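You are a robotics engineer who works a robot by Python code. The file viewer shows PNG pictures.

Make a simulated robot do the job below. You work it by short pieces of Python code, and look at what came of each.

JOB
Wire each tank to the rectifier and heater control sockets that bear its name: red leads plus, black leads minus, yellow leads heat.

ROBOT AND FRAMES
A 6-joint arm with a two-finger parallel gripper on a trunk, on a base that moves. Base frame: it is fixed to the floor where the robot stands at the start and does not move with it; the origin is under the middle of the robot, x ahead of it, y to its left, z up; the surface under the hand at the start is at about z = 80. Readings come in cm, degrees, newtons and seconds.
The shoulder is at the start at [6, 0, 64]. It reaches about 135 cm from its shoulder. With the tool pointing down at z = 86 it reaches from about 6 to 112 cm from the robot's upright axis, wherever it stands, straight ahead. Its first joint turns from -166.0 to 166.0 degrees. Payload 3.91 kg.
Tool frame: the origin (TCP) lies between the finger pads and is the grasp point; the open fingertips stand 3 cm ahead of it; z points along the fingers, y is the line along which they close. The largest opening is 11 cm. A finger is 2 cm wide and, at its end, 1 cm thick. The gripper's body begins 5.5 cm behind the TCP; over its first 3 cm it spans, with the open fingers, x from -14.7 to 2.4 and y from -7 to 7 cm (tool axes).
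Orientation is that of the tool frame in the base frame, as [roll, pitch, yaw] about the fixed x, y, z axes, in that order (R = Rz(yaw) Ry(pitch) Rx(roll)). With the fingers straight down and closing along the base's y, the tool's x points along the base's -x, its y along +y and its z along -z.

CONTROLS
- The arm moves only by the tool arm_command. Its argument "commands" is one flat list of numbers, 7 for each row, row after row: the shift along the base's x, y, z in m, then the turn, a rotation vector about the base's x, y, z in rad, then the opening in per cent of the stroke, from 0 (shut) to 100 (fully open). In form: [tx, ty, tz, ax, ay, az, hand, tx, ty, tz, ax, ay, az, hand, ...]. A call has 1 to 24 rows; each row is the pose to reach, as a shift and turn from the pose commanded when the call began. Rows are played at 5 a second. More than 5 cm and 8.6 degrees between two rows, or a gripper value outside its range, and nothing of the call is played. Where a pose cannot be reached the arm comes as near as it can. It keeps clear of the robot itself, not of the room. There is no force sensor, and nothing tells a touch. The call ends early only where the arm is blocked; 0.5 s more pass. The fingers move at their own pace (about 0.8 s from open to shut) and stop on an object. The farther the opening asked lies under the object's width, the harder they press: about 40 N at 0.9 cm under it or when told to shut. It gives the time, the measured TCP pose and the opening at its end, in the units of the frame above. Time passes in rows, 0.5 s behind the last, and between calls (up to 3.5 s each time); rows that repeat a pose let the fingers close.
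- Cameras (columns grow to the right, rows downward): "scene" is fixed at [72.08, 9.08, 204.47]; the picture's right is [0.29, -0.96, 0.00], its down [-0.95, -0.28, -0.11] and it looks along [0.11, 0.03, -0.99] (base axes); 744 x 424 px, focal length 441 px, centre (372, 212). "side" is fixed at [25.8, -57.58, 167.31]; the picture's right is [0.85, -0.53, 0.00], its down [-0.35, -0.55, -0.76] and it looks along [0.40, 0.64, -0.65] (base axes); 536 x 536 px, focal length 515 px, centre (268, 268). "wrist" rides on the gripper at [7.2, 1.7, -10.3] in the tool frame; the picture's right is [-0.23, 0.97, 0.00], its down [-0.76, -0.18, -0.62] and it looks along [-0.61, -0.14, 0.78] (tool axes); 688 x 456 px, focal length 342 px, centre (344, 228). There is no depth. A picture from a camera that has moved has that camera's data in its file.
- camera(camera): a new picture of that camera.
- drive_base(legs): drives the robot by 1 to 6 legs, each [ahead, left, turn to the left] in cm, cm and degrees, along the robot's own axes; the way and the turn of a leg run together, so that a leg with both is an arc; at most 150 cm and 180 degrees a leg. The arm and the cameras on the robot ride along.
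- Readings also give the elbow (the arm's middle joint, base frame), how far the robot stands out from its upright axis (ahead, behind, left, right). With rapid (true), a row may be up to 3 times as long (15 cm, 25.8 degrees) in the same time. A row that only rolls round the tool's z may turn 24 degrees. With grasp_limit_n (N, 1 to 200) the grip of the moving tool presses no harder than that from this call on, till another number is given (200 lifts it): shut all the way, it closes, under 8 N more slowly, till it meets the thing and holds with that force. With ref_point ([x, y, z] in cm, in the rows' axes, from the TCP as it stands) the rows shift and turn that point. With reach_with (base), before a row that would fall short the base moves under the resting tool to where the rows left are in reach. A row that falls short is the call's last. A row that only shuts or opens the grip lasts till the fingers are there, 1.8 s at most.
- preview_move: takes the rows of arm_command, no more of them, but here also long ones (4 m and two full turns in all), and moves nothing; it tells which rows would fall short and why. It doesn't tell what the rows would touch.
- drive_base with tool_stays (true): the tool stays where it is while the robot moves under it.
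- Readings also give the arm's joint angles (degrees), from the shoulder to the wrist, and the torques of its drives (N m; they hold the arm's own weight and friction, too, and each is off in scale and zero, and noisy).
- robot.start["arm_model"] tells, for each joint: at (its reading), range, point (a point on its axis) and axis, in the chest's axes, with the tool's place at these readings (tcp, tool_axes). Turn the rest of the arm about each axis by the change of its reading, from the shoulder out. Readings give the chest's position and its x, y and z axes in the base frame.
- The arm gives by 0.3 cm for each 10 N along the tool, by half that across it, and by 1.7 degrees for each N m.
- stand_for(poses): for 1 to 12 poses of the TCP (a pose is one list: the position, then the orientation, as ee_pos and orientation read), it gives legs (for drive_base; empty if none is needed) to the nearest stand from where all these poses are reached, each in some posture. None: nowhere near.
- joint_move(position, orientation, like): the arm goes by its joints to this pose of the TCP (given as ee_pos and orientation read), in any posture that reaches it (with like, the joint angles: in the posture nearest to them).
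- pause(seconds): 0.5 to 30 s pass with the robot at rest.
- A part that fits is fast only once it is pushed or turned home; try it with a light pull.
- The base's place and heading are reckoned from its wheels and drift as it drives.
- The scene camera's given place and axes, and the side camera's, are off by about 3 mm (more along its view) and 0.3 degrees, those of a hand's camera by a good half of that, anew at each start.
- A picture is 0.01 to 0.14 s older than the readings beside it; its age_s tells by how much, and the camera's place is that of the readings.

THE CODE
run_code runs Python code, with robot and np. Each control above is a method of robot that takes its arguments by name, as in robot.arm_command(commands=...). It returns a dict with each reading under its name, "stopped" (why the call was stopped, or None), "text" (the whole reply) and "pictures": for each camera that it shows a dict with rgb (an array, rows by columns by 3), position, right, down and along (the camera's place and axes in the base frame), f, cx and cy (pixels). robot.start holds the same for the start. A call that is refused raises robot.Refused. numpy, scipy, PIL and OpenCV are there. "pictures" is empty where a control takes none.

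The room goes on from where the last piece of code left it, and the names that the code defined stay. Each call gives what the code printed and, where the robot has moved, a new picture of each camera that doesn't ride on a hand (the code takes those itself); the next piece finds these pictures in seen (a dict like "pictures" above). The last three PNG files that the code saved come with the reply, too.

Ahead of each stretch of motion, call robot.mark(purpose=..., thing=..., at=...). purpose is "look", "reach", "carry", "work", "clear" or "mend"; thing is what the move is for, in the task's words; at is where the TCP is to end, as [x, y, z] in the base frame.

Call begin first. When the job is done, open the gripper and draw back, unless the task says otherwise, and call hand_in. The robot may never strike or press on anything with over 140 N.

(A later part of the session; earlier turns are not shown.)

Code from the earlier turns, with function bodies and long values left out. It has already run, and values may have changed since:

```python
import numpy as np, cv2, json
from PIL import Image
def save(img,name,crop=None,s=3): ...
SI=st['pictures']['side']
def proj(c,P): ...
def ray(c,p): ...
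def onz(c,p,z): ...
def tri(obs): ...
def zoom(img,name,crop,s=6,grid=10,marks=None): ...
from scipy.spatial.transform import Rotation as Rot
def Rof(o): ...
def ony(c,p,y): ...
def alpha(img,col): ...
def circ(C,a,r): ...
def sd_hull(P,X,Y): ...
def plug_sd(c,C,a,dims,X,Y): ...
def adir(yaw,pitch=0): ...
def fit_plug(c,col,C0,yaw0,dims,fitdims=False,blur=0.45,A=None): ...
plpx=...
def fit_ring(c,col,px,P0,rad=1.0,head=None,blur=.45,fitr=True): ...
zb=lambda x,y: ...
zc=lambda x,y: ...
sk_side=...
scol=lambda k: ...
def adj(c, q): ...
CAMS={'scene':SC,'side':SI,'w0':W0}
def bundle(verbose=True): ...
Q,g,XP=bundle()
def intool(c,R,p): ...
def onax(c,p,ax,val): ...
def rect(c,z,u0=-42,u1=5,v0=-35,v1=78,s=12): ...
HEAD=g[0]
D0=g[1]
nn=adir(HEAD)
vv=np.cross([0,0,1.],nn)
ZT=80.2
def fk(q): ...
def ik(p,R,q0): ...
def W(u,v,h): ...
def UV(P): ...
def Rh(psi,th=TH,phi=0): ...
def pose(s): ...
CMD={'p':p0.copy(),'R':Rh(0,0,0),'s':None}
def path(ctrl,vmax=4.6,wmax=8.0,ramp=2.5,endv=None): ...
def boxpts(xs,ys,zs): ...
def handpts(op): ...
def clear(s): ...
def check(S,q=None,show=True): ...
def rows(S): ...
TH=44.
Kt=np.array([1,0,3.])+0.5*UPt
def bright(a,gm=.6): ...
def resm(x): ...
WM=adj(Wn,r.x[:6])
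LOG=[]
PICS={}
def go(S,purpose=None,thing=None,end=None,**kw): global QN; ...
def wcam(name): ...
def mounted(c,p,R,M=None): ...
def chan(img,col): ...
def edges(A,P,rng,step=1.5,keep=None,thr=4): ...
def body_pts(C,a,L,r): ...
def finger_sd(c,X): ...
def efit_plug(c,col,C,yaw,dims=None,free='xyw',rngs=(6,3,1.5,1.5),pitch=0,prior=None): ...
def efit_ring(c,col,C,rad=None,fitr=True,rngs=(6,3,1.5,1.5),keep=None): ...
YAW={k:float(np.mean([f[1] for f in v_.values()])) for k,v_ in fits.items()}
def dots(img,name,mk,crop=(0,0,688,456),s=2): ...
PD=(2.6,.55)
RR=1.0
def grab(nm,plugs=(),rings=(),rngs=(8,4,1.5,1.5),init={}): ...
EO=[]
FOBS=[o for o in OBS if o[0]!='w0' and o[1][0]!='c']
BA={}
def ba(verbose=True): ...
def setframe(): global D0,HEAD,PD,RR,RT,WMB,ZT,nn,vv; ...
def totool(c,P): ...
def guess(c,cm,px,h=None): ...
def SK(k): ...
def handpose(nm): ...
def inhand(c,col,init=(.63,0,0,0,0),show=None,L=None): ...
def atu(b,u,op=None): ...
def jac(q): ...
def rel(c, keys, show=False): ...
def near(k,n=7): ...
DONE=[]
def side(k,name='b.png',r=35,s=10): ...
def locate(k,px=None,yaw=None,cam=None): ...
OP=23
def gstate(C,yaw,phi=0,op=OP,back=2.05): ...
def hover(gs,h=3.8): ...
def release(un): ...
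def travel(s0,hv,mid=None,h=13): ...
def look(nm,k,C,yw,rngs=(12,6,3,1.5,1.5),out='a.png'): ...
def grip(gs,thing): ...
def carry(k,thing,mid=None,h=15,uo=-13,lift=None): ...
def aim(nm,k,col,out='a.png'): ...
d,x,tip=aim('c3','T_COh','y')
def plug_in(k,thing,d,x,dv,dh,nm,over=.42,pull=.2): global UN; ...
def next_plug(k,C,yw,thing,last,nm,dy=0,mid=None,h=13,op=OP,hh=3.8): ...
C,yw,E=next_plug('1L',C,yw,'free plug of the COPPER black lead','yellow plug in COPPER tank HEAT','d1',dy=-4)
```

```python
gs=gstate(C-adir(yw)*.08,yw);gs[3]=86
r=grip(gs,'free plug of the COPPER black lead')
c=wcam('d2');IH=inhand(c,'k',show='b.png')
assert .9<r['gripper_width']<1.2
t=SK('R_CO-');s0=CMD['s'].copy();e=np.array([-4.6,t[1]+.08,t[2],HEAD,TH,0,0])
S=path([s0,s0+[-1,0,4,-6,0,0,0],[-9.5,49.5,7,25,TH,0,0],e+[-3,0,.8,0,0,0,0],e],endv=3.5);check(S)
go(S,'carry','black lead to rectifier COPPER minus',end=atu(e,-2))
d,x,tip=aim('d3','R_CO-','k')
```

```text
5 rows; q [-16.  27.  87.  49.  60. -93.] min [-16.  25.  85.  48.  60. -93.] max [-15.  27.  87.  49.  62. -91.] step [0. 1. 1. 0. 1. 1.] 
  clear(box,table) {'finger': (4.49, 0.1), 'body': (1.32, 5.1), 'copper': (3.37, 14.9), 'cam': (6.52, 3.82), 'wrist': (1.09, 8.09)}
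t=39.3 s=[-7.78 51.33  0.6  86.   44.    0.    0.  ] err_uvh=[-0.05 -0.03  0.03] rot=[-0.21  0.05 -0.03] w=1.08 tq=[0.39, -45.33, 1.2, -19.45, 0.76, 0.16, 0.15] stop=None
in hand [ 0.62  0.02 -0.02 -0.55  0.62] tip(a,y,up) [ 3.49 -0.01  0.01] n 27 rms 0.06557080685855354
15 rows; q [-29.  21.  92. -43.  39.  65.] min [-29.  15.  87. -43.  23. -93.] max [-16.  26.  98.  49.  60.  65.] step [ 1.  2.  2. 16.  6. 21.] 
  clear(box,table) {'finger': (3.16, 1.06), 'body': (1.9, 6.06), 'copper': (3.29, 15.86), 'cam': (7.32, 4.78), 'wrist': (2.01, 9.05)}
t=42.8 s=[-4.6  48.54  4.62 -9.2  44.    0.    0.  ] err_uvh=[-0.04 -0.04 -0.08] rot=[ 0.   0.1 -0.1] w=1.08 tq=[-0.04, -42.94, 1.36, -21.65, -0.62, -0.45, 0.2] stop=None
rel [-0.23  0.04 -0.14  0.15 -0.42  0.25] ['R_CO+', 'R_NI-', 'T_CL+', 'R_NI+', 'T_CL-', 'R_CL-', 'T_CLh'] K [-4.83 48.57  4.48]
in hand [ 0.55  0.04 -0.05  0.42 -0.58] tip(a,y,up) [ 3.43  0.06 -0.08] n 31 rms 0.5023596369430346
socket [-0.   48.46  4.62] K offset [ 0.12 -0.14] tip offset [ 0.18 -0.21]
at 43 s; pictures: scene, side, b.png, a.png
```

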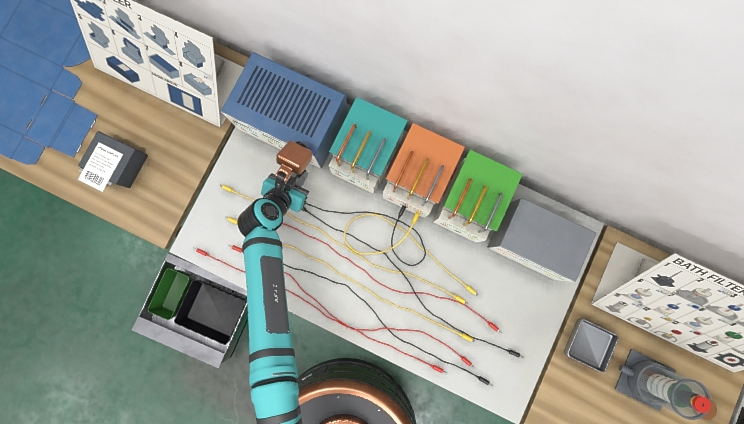

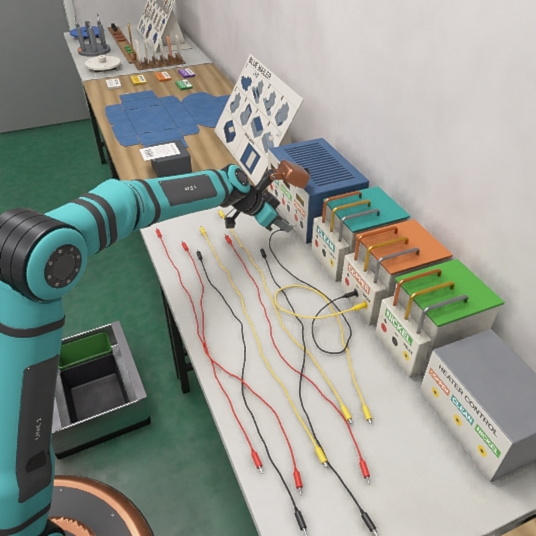

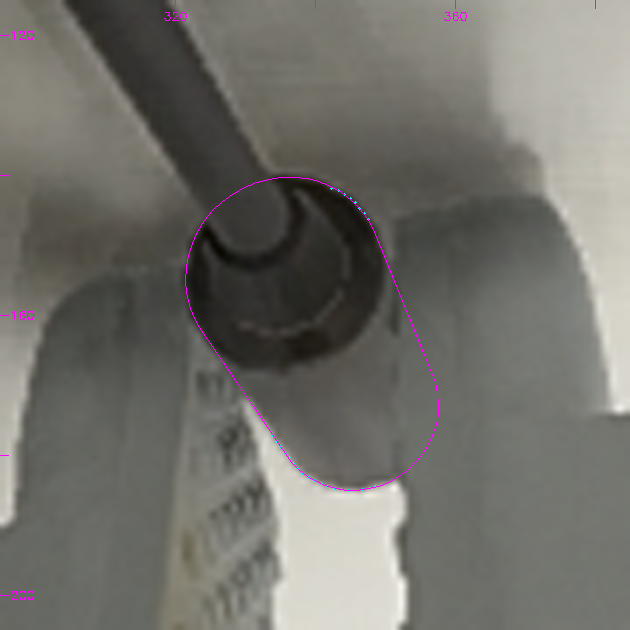

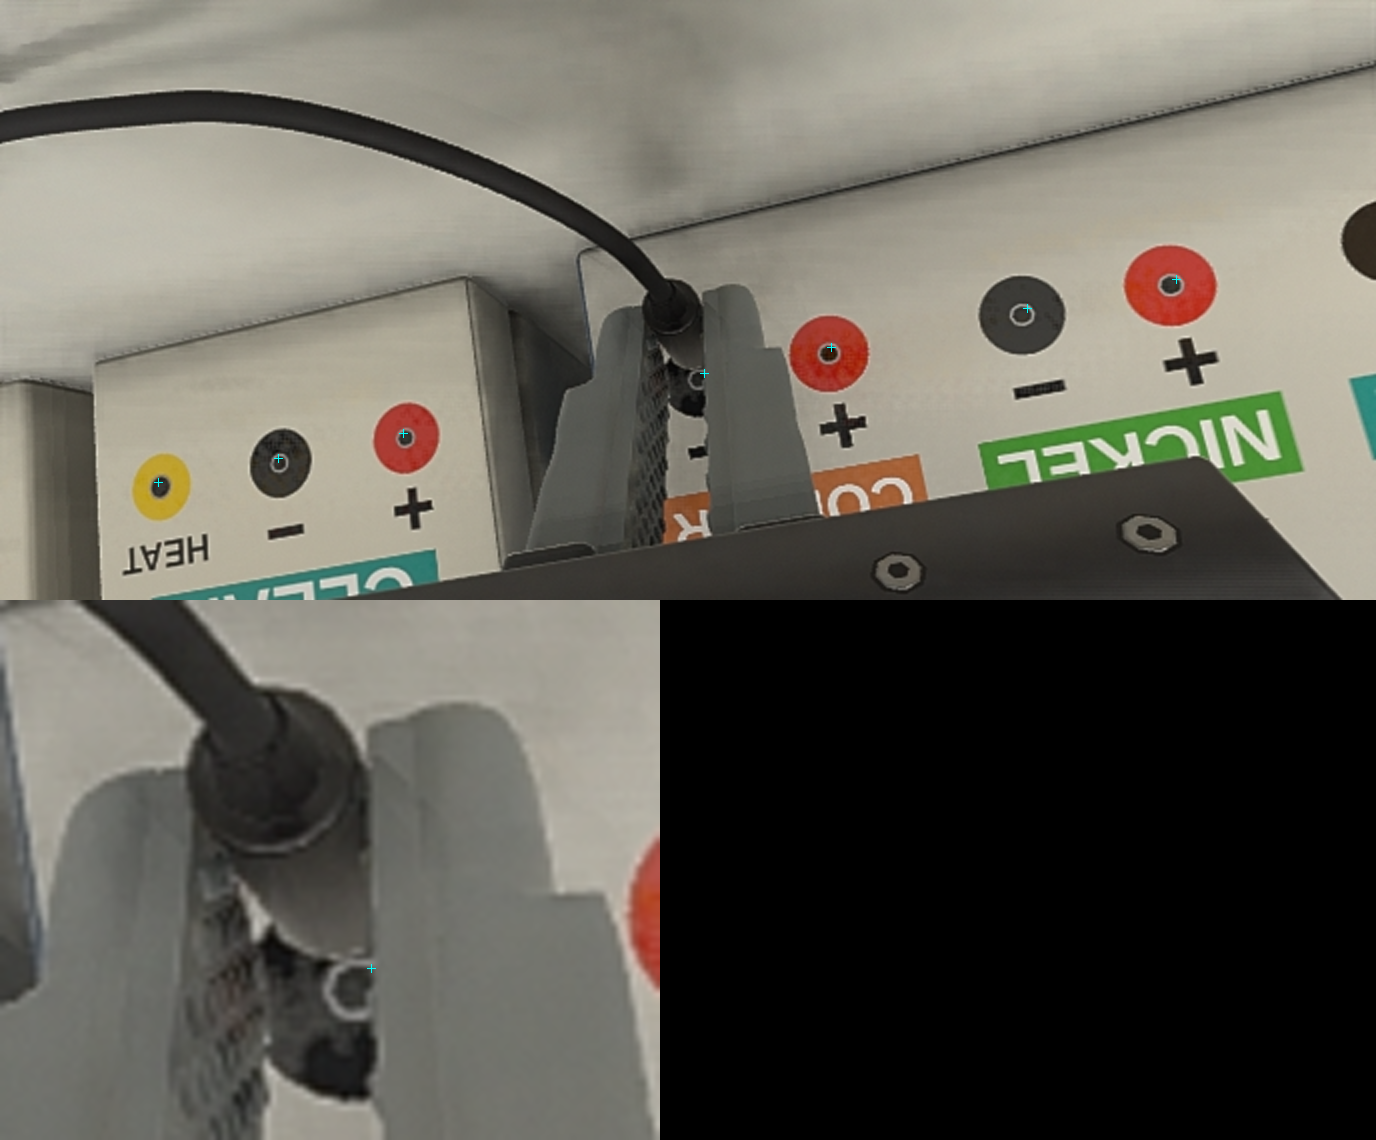

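```python
import inspect
def addrings(nm,keys):
    c=PICS[nm];cm=mounted(c,*c['cmd'],WMB)
    for k in keys:
        o=efit_ring(cm,scol(k),XP[k],rngs=(8,4,1.5,1.5))
        if o is not None and o[3][1]>25 and abs(o[1]-RR)<.05 and o[3][0]<.2: EO.append((nm,k,o[2]));print(k,UV(o[0]),round(o[1],3),o[3],end=' | ')
    print()
addrings('d3',['R_CO+','R_NI-','R_NI+','R_CL-','T_CL+','T_CL-','T_CLh'])
addrings('c3',['T_NI+','T_CO+','T_NI-','T_CLh','T_NIh'])
PSIG=np.array([.1,.1,.1,.2,.2,.2])
def ba(verbose=True):
    pn=sorted({o[0] for o in EO});pk=list(plpx);sk=list(sk_side)
    blocks={k:BA[k].copy() for k in['g','tool','mount','scene','side']+pk+sk}
    for n_ in pn: blocks['P'+n_]=BA.get('P'+n_,np.zeros(6)).copy()
    terms=[]
    def P3(k,g,b):
        if k in plpx: return np.r_[b[:2],g[3]+g[5]]
        n=adir(g[0]);return n*(g[1]+b[1])+np.cross([0,0,1.],n)*b[0]+np.array([0,0,g[2]+b[2]])
    def camof(nm,t,m,d):
        p,R=PICS[nm]['cmd'];return mounted(WM,p+d[:3],Rot.from_rotvec(np.radians(d[3:])).as_matrix()@R@Rot.from_rotvec(np.radians(t)).as_matrix(),adj(WM,m))
    for nm,k,E in EO:
        E=E[::max(1,len(E)//24)]
        def f(g,t,m,d,b,nm=nm,k=k,E=E):
            c=camof(nm,t,m,d);C=P3(k,g,b)
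            P=body_pts(C,adir(b[2]),g[6],g[5]) if k in plpx else circ(C,adir(g[0]),g[4])
            return sd_hull(proj(c,P),E[:,0],E[:,1])/(.25*np.sqrt(len(E)/5))
        terms.append((['g','tool','mount','P'+nm,k],f))
    for cn,k,px,sg in FOBS: terms.append((['g',cn,k],lambda g,q,b,cn=cn,k=k,px=px:(proj(adj(CAMS[cn],q),P3(k,g,b))-px)/.25))
    terms+=[(['tool'],lambda t:t/.2),(['mount'],lambda m:m/[.03,.06,.03,.22,.1,.05]),(['scene'],lambda q:q/[.25,.25,.4,.2,.2,.2]),(['side'],lambda q:q/[.25,.25,.4,.2,.2,.2]),(['g'],lambda g:(g[6:]-2.6)/.1)]
    for n_ in pn: terms.append((['P'+n_],lambda d:d/PSIG))
    for k in sk: terms.append(([k],lambda b:b[1:]/[.015,.015]))
    for k in pk: terms.append(([k],lambda b,k=k:(b[2:]-YAW[k])/1.5))
    for a_,b_,c_ in[('T_CL+','T_CL-','T_CLh'),('T_CO+','T_CO-','T_COh'),('T_NI+','T_NI-','T_NIh'),('H_COh','H_CLh','H_NIh'),('R_CL+','R_NI+','R_CO+'),('R_CL-','R_NI-','R_CO-')]:
        terms.append(([a_,b_,c_],lambda a,b,c:(a[:1]-2*b[:1]+c[:1])/.02))
    terms.append((['R_NI+','R_NI-','R_CO+','R_CO-'],lambda a,b,c,d:(a[:1]-b[:1]-c[:1]+d[:1])/.02))
    off={};n=0
    for k,b in blocks.items(): off[k]=slice(n,n+len(b));n+=len(b)
    x=np.concatenate(list(blocks.values()))
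    for it in range(3):
        H=np.zeros((n,n));gr=np.zeros(n);tot=0;cnt=0
        for ks,f in terms:
            r0=f(*[x[off[k]] for k in ks]);ix=np.concatenate([np.arange(n)[off[k]] for k in ks]);J=np.zeros((len(r0),len(ix)))
            for j,i in enumerate(ix):
                y=x.copy();y[i]+=1e-3;J[:,j]=(f(*[y[off[k]] for k in ks])-r0)/1e-3
            w_=1/np.sqrt(1+(r0/2)**2);H[np.ix_(ix,ix)]+=J.T@(J*w_[:,None]);gr[ix]+=J.T@(r0*w_);tot+=r0@r0;cnt+=len(r0)
        x=x-np.linalg.solve(H+1e-6*np.eye(n),gr)
    for k in blocks: BA[k]=x[off[k]].copy()
    if verbose:
        print('rms',np.sqrt(tot/cnt));print('g',np.round(BA['g'],3).tolist())
        for k in ['tool','mount','scene','side']+['P'+n_ for n_ in pn]: print(k,BA[k])
    for k in pk+sk: XP[k]=P3(k,BA['g'],BA[k])
ba();setframe()
for k in sk_side: print(k,round(SK(k)[1],2),end='; ')
print()
def Kof(c): p,R=c['cmd'];return UV(p+R@Kt)
PICS['d3']['s'][:3]=Kof(PICS['d3'])
d,x,tip=aim('d3','R_CO-','k')
def hole(c,d,px):
    p,R=c['cmd'];K=p+R@Kt;B=np.stack([nn,vv,[0,0,1.]],1);dR=Rot.from_rotvec(B@np.radians(d[3:])).as_matrix();c2=mounted(c,K+B@d[:3]+dR@(p-K),dR@R,WMB)
    o,dd=ray(c2,px);return UV(o+dd*(D0-o@nn)/(dd@nn))
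print('hole',hole(PICS['d3'],d,(349.5,190)),CMD['s'])
```

```text
R_CO+ [-0.   51.87  4.77] 1.041 (0.08, 71, 71) | R_NI- [ 0.   56.84  4.77] 1.045 (0.11, 87, 87) | R_NI+ [ 0.   60.41  4.76] 1.044 (0.06, 91, 91) | R_CL- [-0.01 65.37  4.76] 1.043 (0.07, 35, 35) | T_CL+ [ 0.   39.45  4.79] 1.041 (0.08, 71, 71) | T_CL- [-0.   35.29  4.8 ] 1.043 (0.11, 68, 68) | T_CLh [-0.   31.1   4.81] 1.038 (0.06, 65, 65) | 
T_NI+ [0.   7.63 4.62] 1.04 (0.08, 72, 72) | T_CO+ [ 0.   23.51  4.59] 1.042 (0.08, 87, 87) | T_NI- [0.   3.47 4.62] 1.041 (0.1, 69, 69) | T_CLh [-0.   31.05  4.58] 1.045 (0.05, 63, 63) | T_NIh [ 0.   -0.7   4.63] 1.036 (0.07, 66, 66) | 
rms 0.2897824341555997
g [-9.225, 87.483, 84.496, 79.866, 1.049, 0.568, 2.766]
tool [0.05 0.02 0.01]
mount [ 0.   -0.01 -0.05  0.08  0.01 -0.  ]
scene [-0.12 -0.26 -0.42  0.15  0.01  0.09]
side [ 0.02  0.18  0.14 -0.14  0.03 -0.13]
Pa1 [ 0.05  0.1   0.04  0.06 -0.03  0.18]
Pa2 [ 0.14 -0.02 -0.03 -0.01 -0.03 -0.03]
Pb1 [-0.06 -0.02  0.01  0.06  0.01  0.01]
Pb2 [-0.08 -0.    0.04 -0.01 -0.03 -0.  ]
Pc1 [ 0.08 -0.19  0.03 -0.07 -0.22 -0.06]
Pc3 [-0.14 -0.08  0.06  0.03 -0.04 -0.09]
Pd3 [-0.08  0.08 -0.11  0.07  0.03  0.03]
Pw0 [ 0.05  0.07 -0.06 -0.05 -0.04  0.01]
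R_CL+ 69.19; R_CL- 65.58; R_NI+ 60.58; R_NI- 56.98; R_CO+ 51.96; R_CO- 48.37; T_CL+ 39.44; T_CL- 35.25; T_CLh 31.05; T_CO+ 23.46; T_CO- 19.26; T_COh 15.06; T_NI+ 7.44; T_NI- 3.23; T_NIh -0.98; H_COh -10.71; H_CLh -17.32; H_NIh -23.93; 
rel [-0.1   0.07 -0.12  0.07 -0.05  0.03] ['R_CO+', 'R_NI-', 'T_CL+', 'R_NI+', 'T_CL-', 'R_CL-', 'T_CLh'] K [-4.78 48.64  4.49]
in hand [ 0.56  0.02 -0.03  0.36 -0.88] tip(a,y,up) [ 3.45  0.04 -0.08] n 29 rms 0.4275712951187149
socket [-0.   48.37  4.63] K offset [ 0.27 -0.15] tip offset [ 0.31 -0.22]
hole [ 0.   48.36  4.64] [-4.68 48.57  4.61 -9.2  44.    0.    0.  ]
at 43 s; pictures: a.png
```

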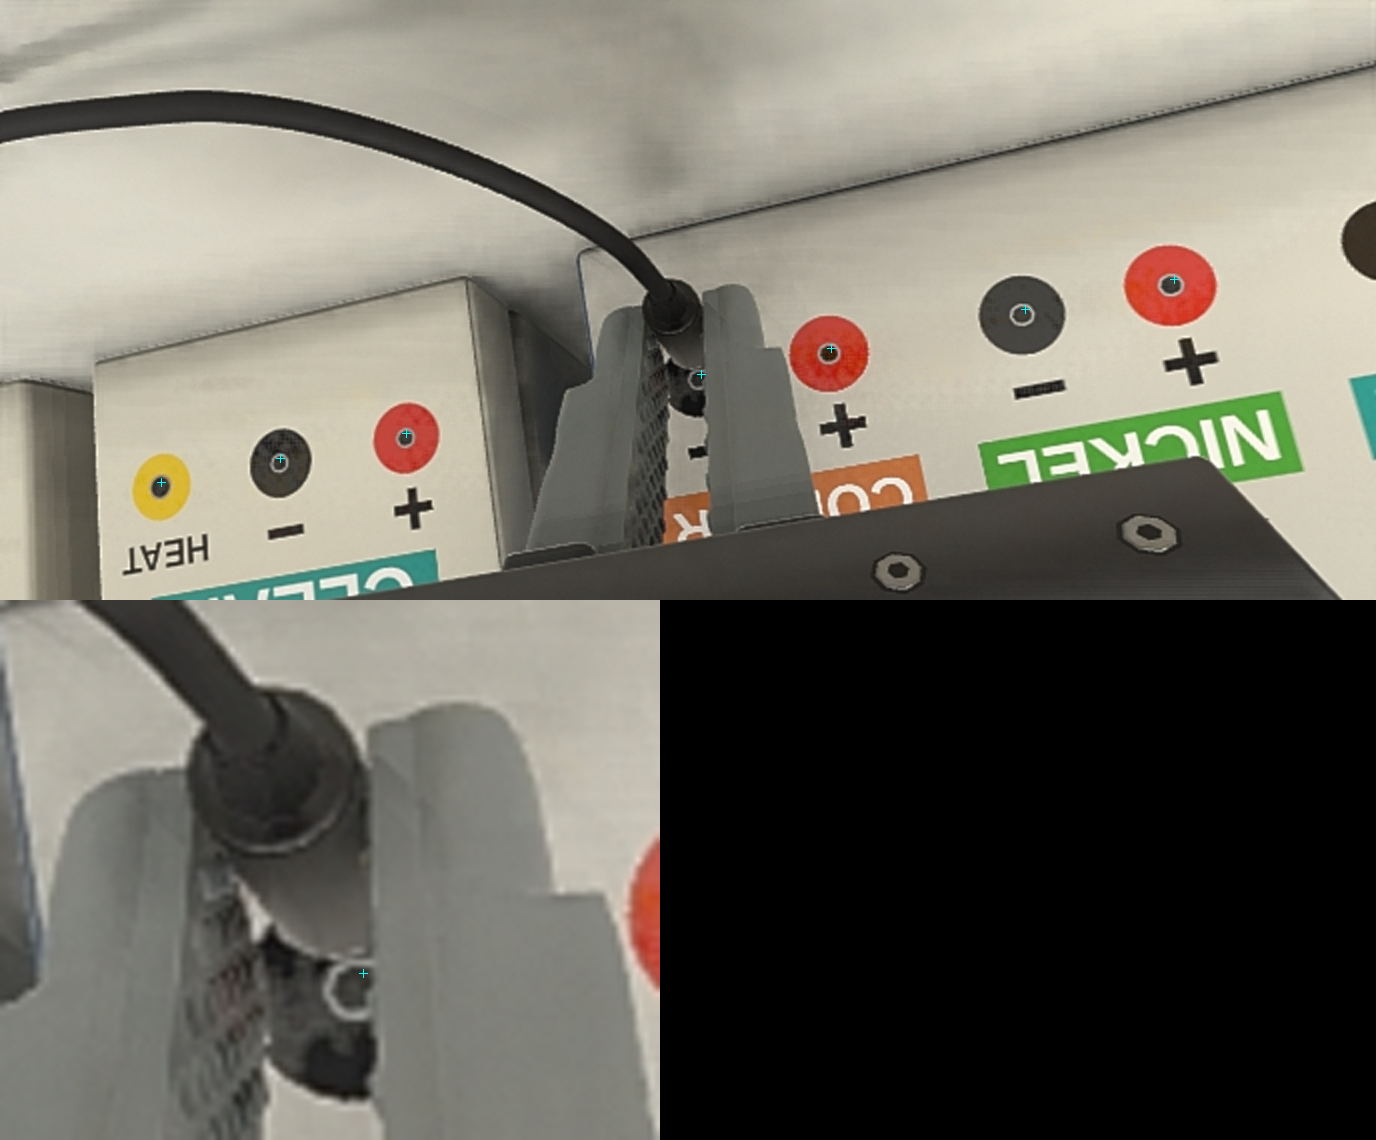

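```python
def plug_in(k,thing,d,x,dv,dh,nm,over=.38,pull=.18):
    global UN
    s0=CMD['s'].copy();b=s0.copy();b[1]+=dv;b[2]+=dh;b[3]=HEAD
    UN=-(x[0]+PD[0]/2)-d[0]
    us=[b[0]+.35]+list(np.linspace(b[0]+.35,UN-.9,4)[1:])+[UN-.5,UN-.15,UN+.15,UN+over]
    r=go([atu(b,u) for u in us],'work',thing+': press home')
    c=wcam(nm+'h');d1=rel(c,near(k,8));Kh=CMD['s'][0]+d1[0]
    print('seated K',round(Kh,2),'expected',round(-(x[0]+PD[0]/2),2))
    if r['stopped'] or abs(Kh+x[0]+PD[0]/2)>.22:
        print('NOT SEATED AS EXPECTED');ok=False;c2=c
    else:
        UN=Kh-.03-d[0]
        go([atu(b,UN+.05),atu(b,UN-pull)],'work',thing+': light pull')
        c2=wcam(nm+'p');d2=rel(c2,near(k,8));Kp=CMD['s'][0]+d2[0];ok=Kp>Kh-.13
        print('after pull K',round(Kp,2),'HOLDS' if ok else 'MOVED')
        if ok: DONE.append(k)
    Image.fromarray(np.hstack([zoom(bright(q['rgb'],.75),None,(300,125,380,210),6,grid=0) for q in(c,c2)])).save('b.png')
    return ok
plug_in('R_CO-','black plug in rectifier COPPER minus',d,IH[0],-.26,.14,'d4')
C,yw=locate('2R',(471,290),-108)
```

```text
t=44.7 s=[-1.52 48.31  4.75 -9.23 44.    0.    0.  ] err_uvh=[-0.42 -0.02  0.1 ] rot=[ 0.    0.7  -0.07] w=1.08 tq=[4.89, -43.62, 1.74, -26.48, -1.78, -1.89, 0.09] stop=None
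rel [-0.51  0.06 -0.06  0.04  0.2   0.02] ['R_CO+', 'R_NI-', 'T_CL+', 'R_NI+', 'T_CL-', 'T_CLh'] K [-2.03 48.37  4.69]
seated K -2.03 expected -2.0
t=45.5 s=[-2.14 48.31  4.75 -9.23 44.    0.    0.  ] err_uvh=[ 0.18 -0.04  0.06] rot=[0.14 0.   0.26] w=1.08 tq=[-0.79, -45.27, 1.06, -19.84, -0.19, 0.31, 0.3] stop=None
rel [ 0.11  0.05 -0.08  0.1  -0.27  0.21] ['R_CO+', 'R_NI-', 'T_CL+', 'R_NI+', 'T_CL-', 'T_CLh'] K [-2.03 48.36  4.66]
after pull K -2.03 HOLDS
2R was [-8.86 -7.35  0.57] -99.4 now [-12.66  -7.41   0.57] -112.5 0.07
at 46 s; pictures: scene, side, b.png
```

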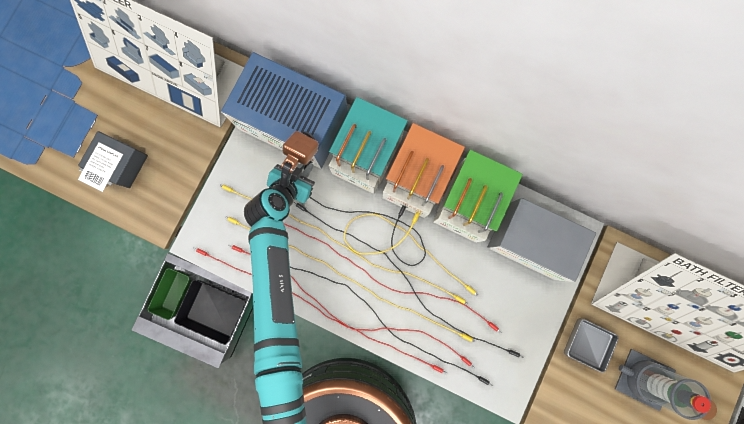

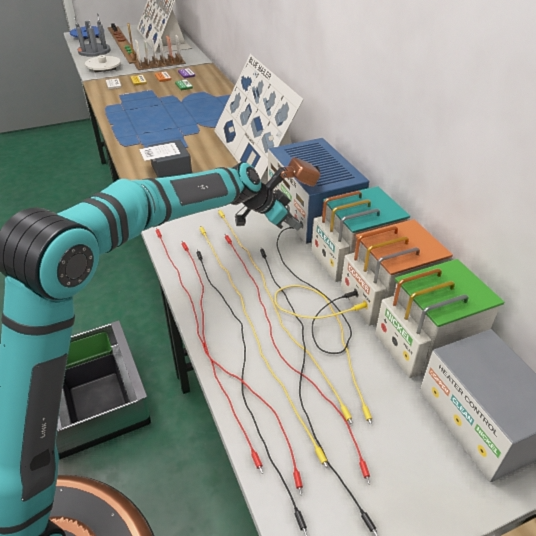

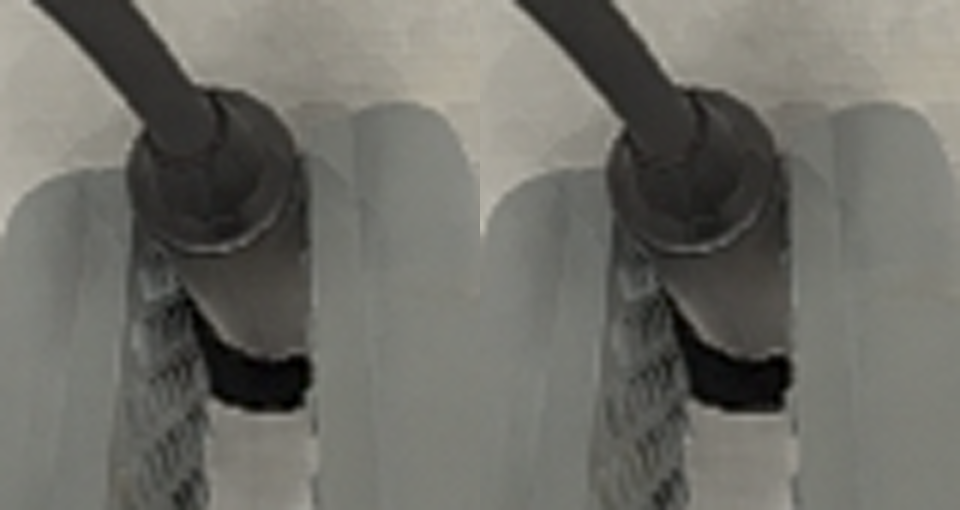

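```python
C,yw,E=next_plug('2R',C,-110,'free plug of the COPPER yellow lead','black plug in rectifier COPPER minus','e1',h=15)
```

```text
16 rows; q [  3.  16.  99. -42.  83. 119.] min [-27.  10.  89. -47.  39.  62.] max [  3.  22.  99. -41.  84. 119.] step [4. 3. 2. 2. 5. 6.] 
  clear(box,table) {'finger': (1.06, 3.3), 'body': (5.22, 8.3), 'copper': (4.06, 18.1), 'cam': (6.29, 7.02), 'wrist': (4.87, 11.29)}
t=46.3 s=[-1.96 48.31  4.75 -9.23 44.    0.   23.  ] err_uvh=[-0.02 -0.06  0.07] rot=[0.07 0.   0.29] w=2.52 tq=[-0.52, -44.61, 1.59, -21.49, -0.45, -0.41, 0.19] stop=None
t=50.1 s=[ -12.44   -6.26    3.8  -110.     44.      0.     23.  ] err_uvh=[ 0.01 -0.16  0.05] rot=[-0.21 -0.03  0.07] w=2.52 tq=[-0.17, -37.33, 1.57, -20.06, -0.93, 0.43, 0.09] stop=None
2R fit [-12.78  -7.64   0.57] -112.9 (0.34, 71, 71) shift [-0.12 -0.24  0.  ]
   free [-12.67  -7.28   0.78] [-112.9    -1.94] (0.18, 71, 71)
at 50 s; pictures: scene, side, a.png
```

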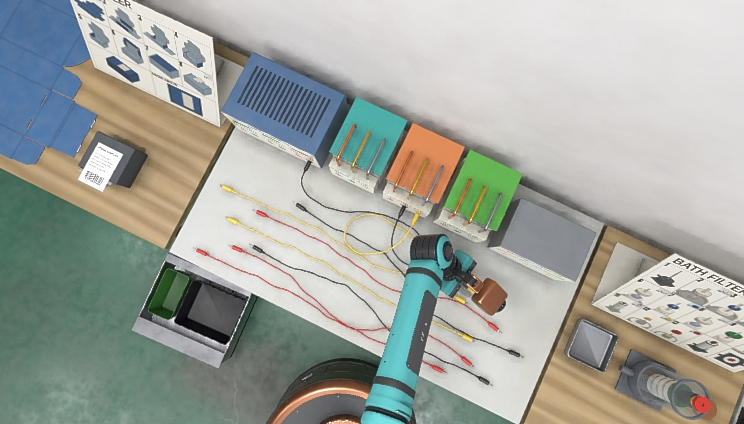

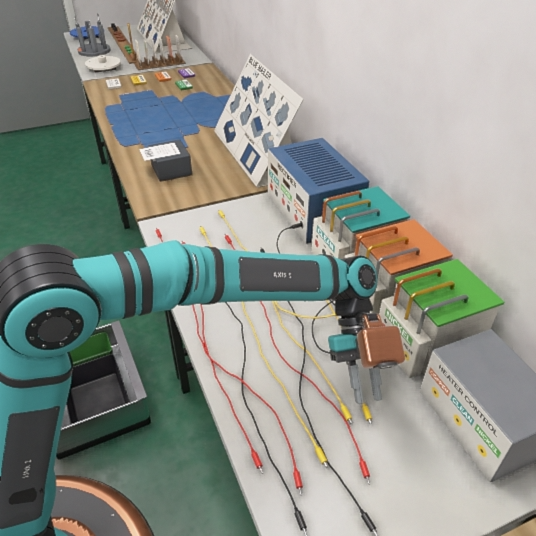

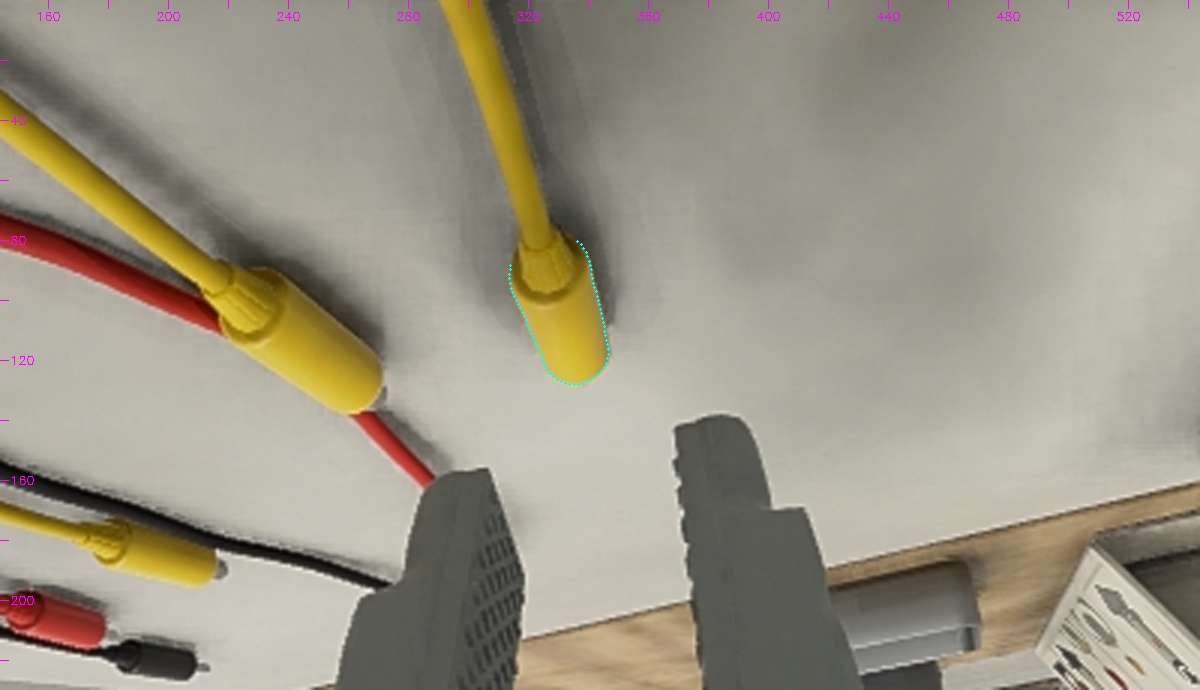

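```python
HP=.64
def gstate(C,yaw,phi=0,op=OP,back=2.05):
    K=UV(C+adir(yaw)*(PD[0]/2-back));return np.array([K[0],K[1],HP,yaw,TH,phi,op])
def look(nm,k,C,yw,rngs=(12,6,3,1.5,1.5),out='a.png'):
    c=wcam(nm);cm=mounted(c,*c['cmd'],WMB);col=plpx[k][0];C=np.r_[C[:2],ZT+HP]
    x,E,e=efit_plug(cm,col,C,yw,free='xyw',rngs=rngs);print(k,'fit',UV(x[:3]),round(x[3],1),e,'shift',UV(x[:3])-UV(C))
    x2,_,e2=efit_plug(cm,col,x[:3],x[3],free='xyzwp',rngs=(1.5,1.5));print('   free',UV(x2[:3]),x2[3:5],e2)
    dots(c['rgb'],out,E,(144,0,544,230),3);return x[:3],x[3],E
C,yw,E=look('e1','2R',C,yw,rngs=(3,1.5,1.5),out=None)
def take(k,C,yw,thing,nm,dy=0):
    global IH
    gs=gstate(C,yw);gs[3]+=dy;r=grip(gs,thing);c=wcam(nm);IH=inhand(c,plpx[k][0],show='c.png')
    assert .9<r['gripper_width']<1.2 and not r['stopped']
take('2R',C,yw,'free plug of the COPPER yellow lead','e2')
def short_carry(k,thing,dv=0,dh=0,uo=None,h=7.5):
    t=SK(k);s0=CMD['s'].copy();e=np.array([-4.6,t[1]+dv,t[2]+dh,HEAD,TH,0,0])
    m=(s0+e)/2;m[0]=min(m[0],-10) if uo is None else uo;m[2]=h;m[3]=HEAD+.35*(s0[3]-HEAD)
    S=path([s0,s0+[0,0,4.5,.06*(HEAD-s0[3]),0,0,0],m,e+[-3,0,.8,0,0,0,0],e],endv=3.5);check(S)
    return go(S,'carry',thing,end=atu(e,-2))
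short_carry('H_COh','yellow lead to heater control COPPER',dv=.05,dh=-.04)
d,x,tip=aim('e3','H_COh','y')
```

```text
2R fit [-12.74  -7.49   0.64] -112.7 (0.26, 71, 71) shift [0.04 0.15 0.  ]
   free [-12.67  -7.3    0.77] [-112.88   -1.86] (0.19, 71, 71)
5 rows; q [  3.  18. 100. -41.  82. 123.] min [  3.  16.  99. -42.  82. 119.] max [  3.  18. 100. -41.  83. 123.] step [0. 1. 1. 0. 0. 2.] 
  clear(box,table) {'finger': (8.52, 0.14), 'body': (4.79, 5.14), 'copper': (8.61, 14.94), 'cam': (5.71, 3.86), 'wrist': (3.75, 8.13)}
t=51.8 s=[ -12.58   -6.84    0.64 -112.73   44.      0.      0.  ] err_uvh=[ 0.03 -0.24  0.01] rot=[-0.16  0.19  0.19] w=1.05 tq=[0.45, -39.06, 1.43, -20.0, -0.87, 0.64, 0.13] stop=None
in hand [ 0.6   0.   -0.02 -0.8   0.15] tip(a,y,up) [ 3.49 -0.04 -0.02] n 46 rms 0.24397934145975497
16 rows; q [ 20.   7. 110.  21.  21. -28.] min [  3.   3. 100. -50.  20. -28.] max [ 20.  17. 114.  21.  82. 122.] step [ 2.  2.  2. 19.  7. 26.] 
  clear(box,table) {'finger': (3.16, 1.17), 'body': (5.07, 6.17), 'copper': (5.67, 15.97), 'cam': (6.21, 4.89), 'wrist': (4.26, 9.16)}
t=56.4 s=[ -4.6  -10.66   4.59  -9.23  44.     0.     0.  ] err_uvh=[-0.05 -0.2   0.1 ] rot=[-0.07  0.1  -0.14] w=1.05 tq=[-0.63, -30.29, 1.55, -20.57, 0.22, -0.97, 0.22] stop=None
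rel [-0.11 -0.1  -0.01 -0.01 -0.01 -0.18] ['H_CLh', 'T_NIh', 'H_NIh', 'T_NI-'] K [ -4.71 -10.77   4.58]
in hand [ 0.58  0.   -0.03 -1.1  -0.5 ] tip(a,y,up) [ 3.46 -0.05 -0.06] n 39 rms 0.31494088984000007
socket [  0.   -10.71   4.63] K offset [-0.05 -0.05] tip offset [-0.1  -0.11]
at 56 s; pictures: scene, side, c.png, a.png
```

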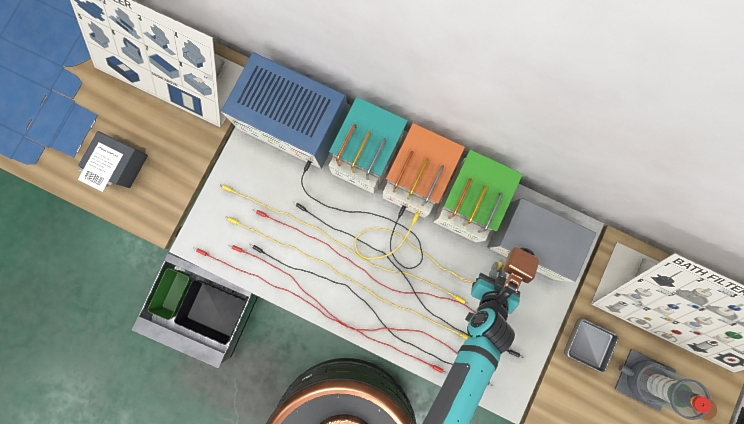

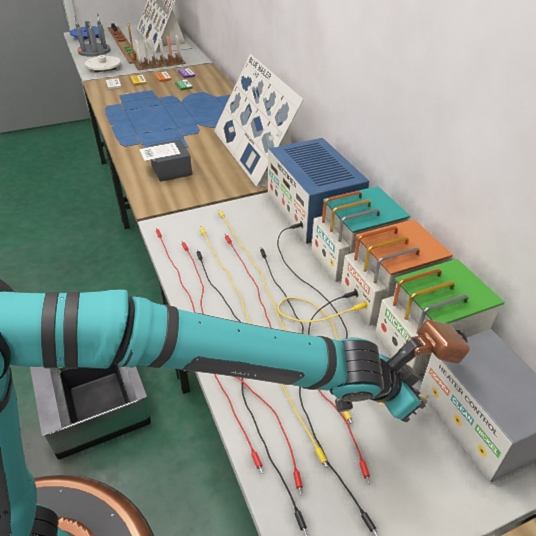

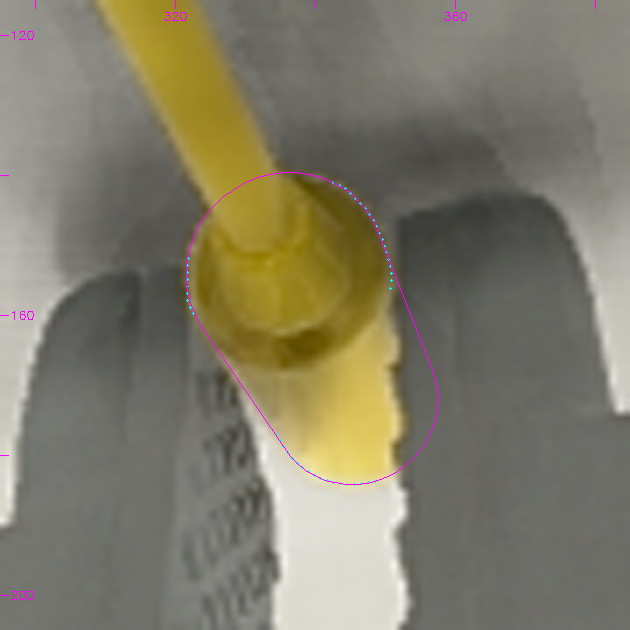

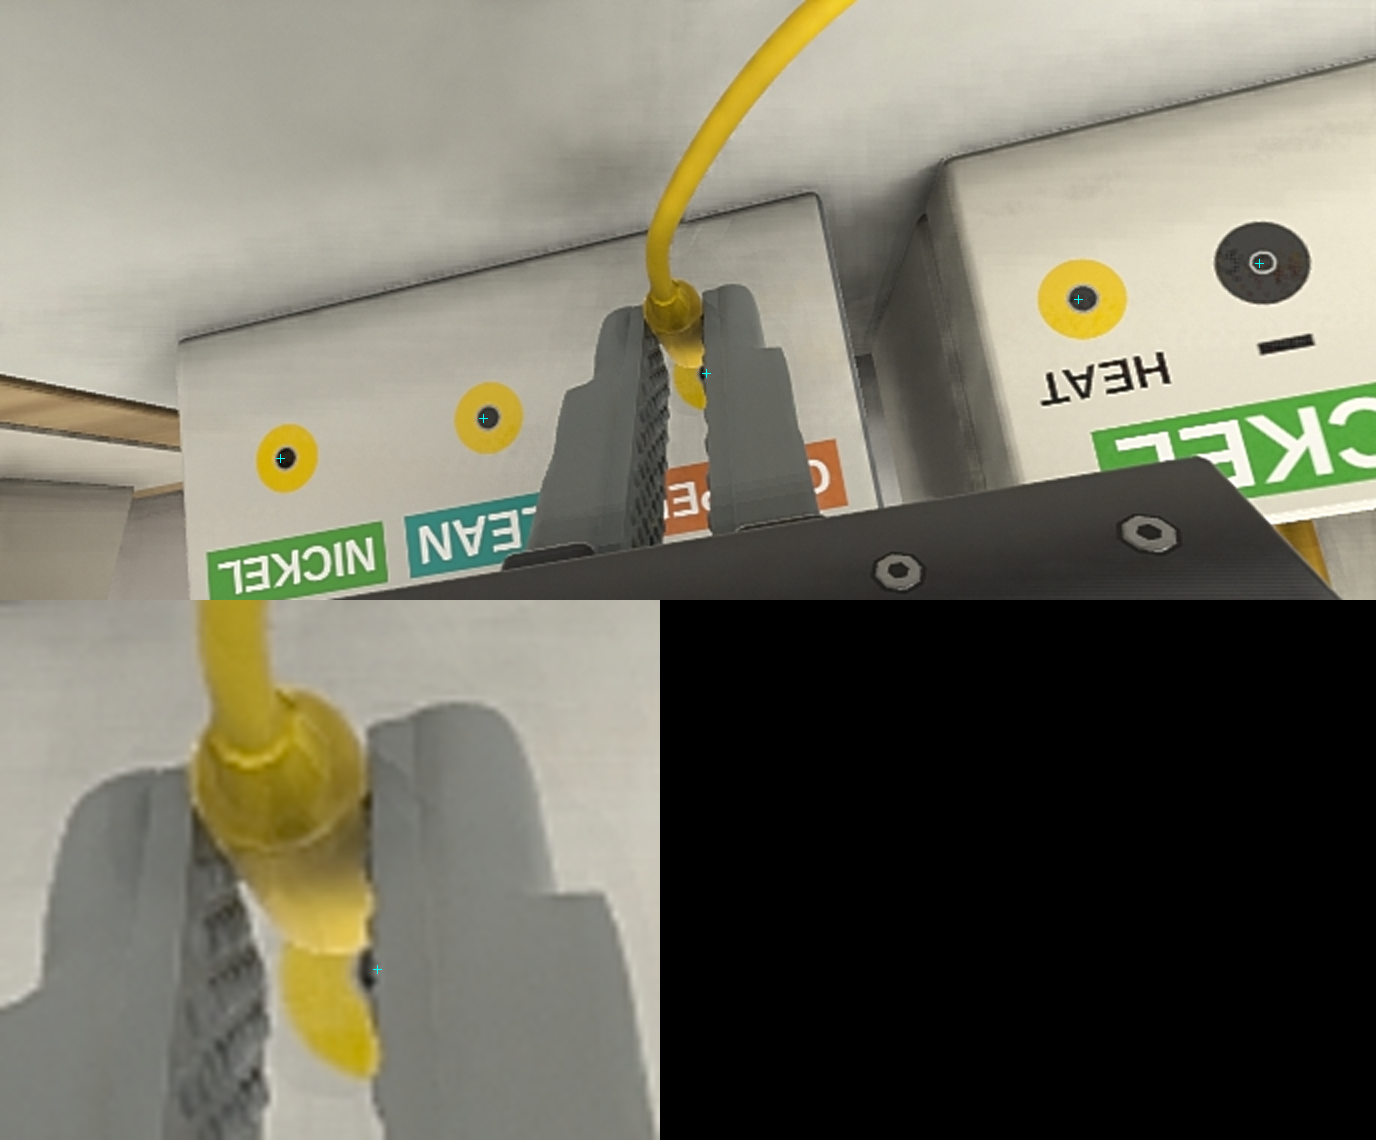

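```python
ok=plug_in('H_COh','yellow plug in heater control COPPER',d,IH[0],.08,.08,'e4')
C,yw=locate('3R')
```

```text
t=58.2 s=[ -1.49 -10.58   4.67  -9.23  44.     0.     0.  ] err_uvh=[-0.57 -0.28  0.25] rot=[ 0.    0.9  -0.27] w=1.05 tq=[-2.01, -28.8, 1.45, -26.64, 0.76, -3.66, 0.11] stop=None
rel [-0.69 -0.07  0.01 -0.    0.14 -0.22] ['H_CLh', 'T_NIh', 'T_NI-'] K [ -2.19 -10.65   4.68]
seated K -2.19 expected -1.99
t=58.9 s=[ -2.29 -10.58   4.67  -9.23  44.     0.     0.  ] err_uvh=[ 0.15 -0.13  0.04] rot=[-0.22 -0.1  -0.28] w=1.05 tq=[0.21, -32.61, 1.7, -18.63, -0.2, 0.18, 0.47] stop=None
rel [ 0.1  -0.08 -0.01 -0.11 -0.26 -0.2 ] ['H_CLh', 'T_NIh', 'H_NIh', 'T_NI-'] K [ -2.19 -10.66   4.66]
after pull K -2.19 HOLDS
3R was [-23.24 -25.44   0.57] -96.0 now [-23.12 -25.31   0.57] -95.7 0.17
at 59 s; pictures: scene, side, b.png
```

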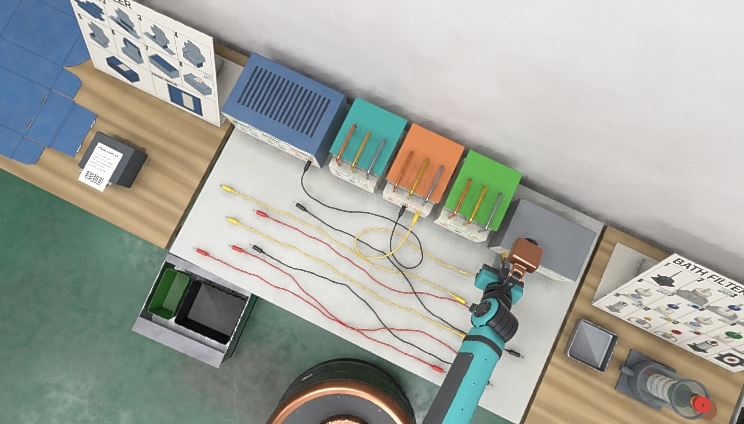

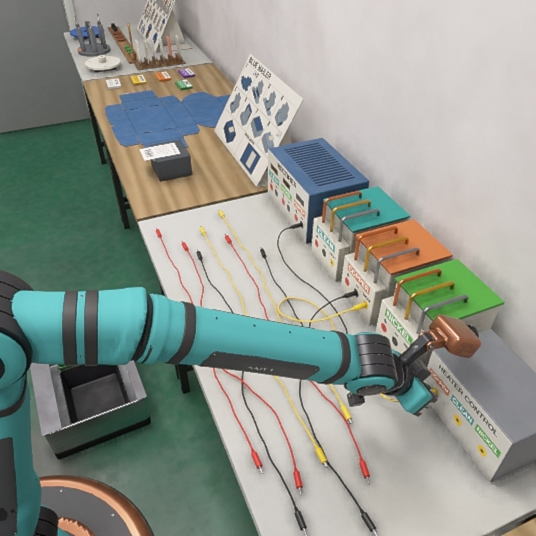

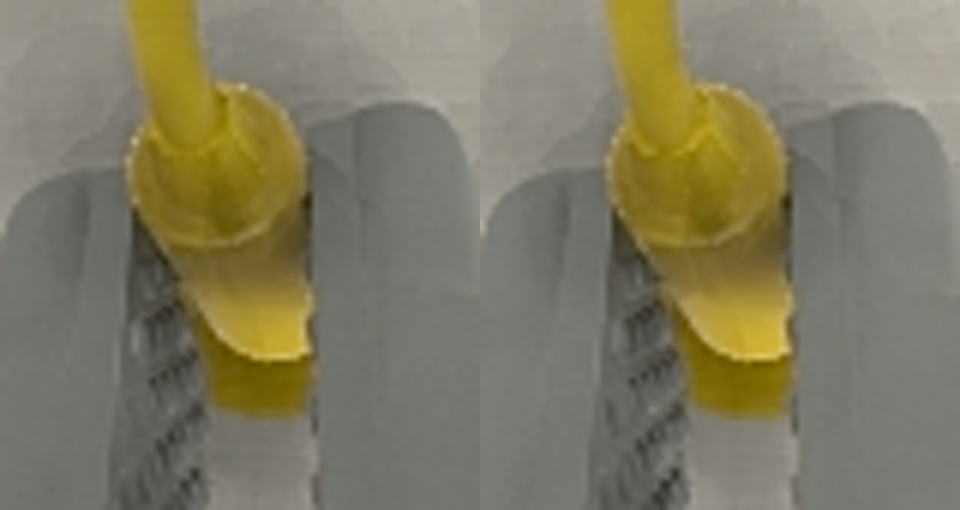

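```python
def travel(s0,hv,mid=None,h=13):
    up=s0+[-2.5,0,5,0,-3,0,0];e=hv.copy();e[2]=hv[2]+5
    m=(s0+hv)/2;m[0]=min(m[0],-13);m[2]=h;m[4]=28
    return path([s0,up]+([m] if mid is None else mid)+[e,hv])
C,yw,E=next_plug('3R',C,yw,'right plug of the second black lead','yellow plug in heater control COPPER','f1',h=11)
def seatcheck(keys):
    c=dict(adj(SI,BA['side']));c['rgb']=robot.camera(camera='side')['pictures']['side']['rgb'];ims=[]
    for k in keys:
        x,y=proj(c,XP[k]).astype(int);Cb=XP[k]-nn*PD[0]/2
        im=zoom(c['rgb'],None,(x-26,y-14,x+10,y+16),12,grid=0)
        h=cv2.convexHull(((proj(c,body_pts(Cb,nn,PD[0],PD[1]))-[x-26,y-14])*12).astype('i4'));cv2.polylines(im,[h],True,(255,0,255),1)
        cv2.putText(im,k,(5,20),0,.7,(0,0,255),2);ims.append(im)
    while len(ims)%3: ims.append(ims[0]*0)
    Image.fromarray(np.vstack([np.hstack(ims[i:i+3]) for i in range(0,len(ims),3)])).save('b.png')
seatcheck(['T_CO-','T_COh','H_COh'])
```

```text
14 rows; q [ 19.   3. 115. -51.  61. 103.] min [ 18.   1. 106. -51.  21. -26.] max [ 20.   8. 115.  20.  62. 103.] step [ 0.  2.  2. 11.  4. 15.] 
  clear(box,table) {'finger': (1.22, 3.3), 'body': (5.94, 8.3), 'copper': (5.23, 18.1), 'cam': (15.45, 7.02), 'wrist': (10.53, 11.29)}
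t=59.8 s=[ -2.11 -10.58   4.67  -9.23  44.     0.    23.  ] err_uvh=[-0.06 -0.13  0.04] rot=[-0.14 -0.1  -0.21] w=2.57 tq=[-1.04, -32.57, 1.53, -21.53, 0.19, -0.88, 0.19] stop=None
t=63.2 s=[-23.19 -24.14   3.8  -95.74  44.     0.    23.  ] err_uvh=[-0.18 -0.17  0.14] rot=[-0.2  -0.08  0.01] w=2.57 tq=[-0.52, -25.69, 1.54, -20.48, -0.94, 0.41, 0.23] stop=None
3R fit [-23.25 -25.13   0.64] -95.9 (0.32, 62, 70) shift [-0.13  0.18  0.  ]
   free [-23.26 -25.32   0.57] [-96.05  -0.91] (0.22, 61, 69)
at 63 s; pictures: scene, side, a.png, b.png
```

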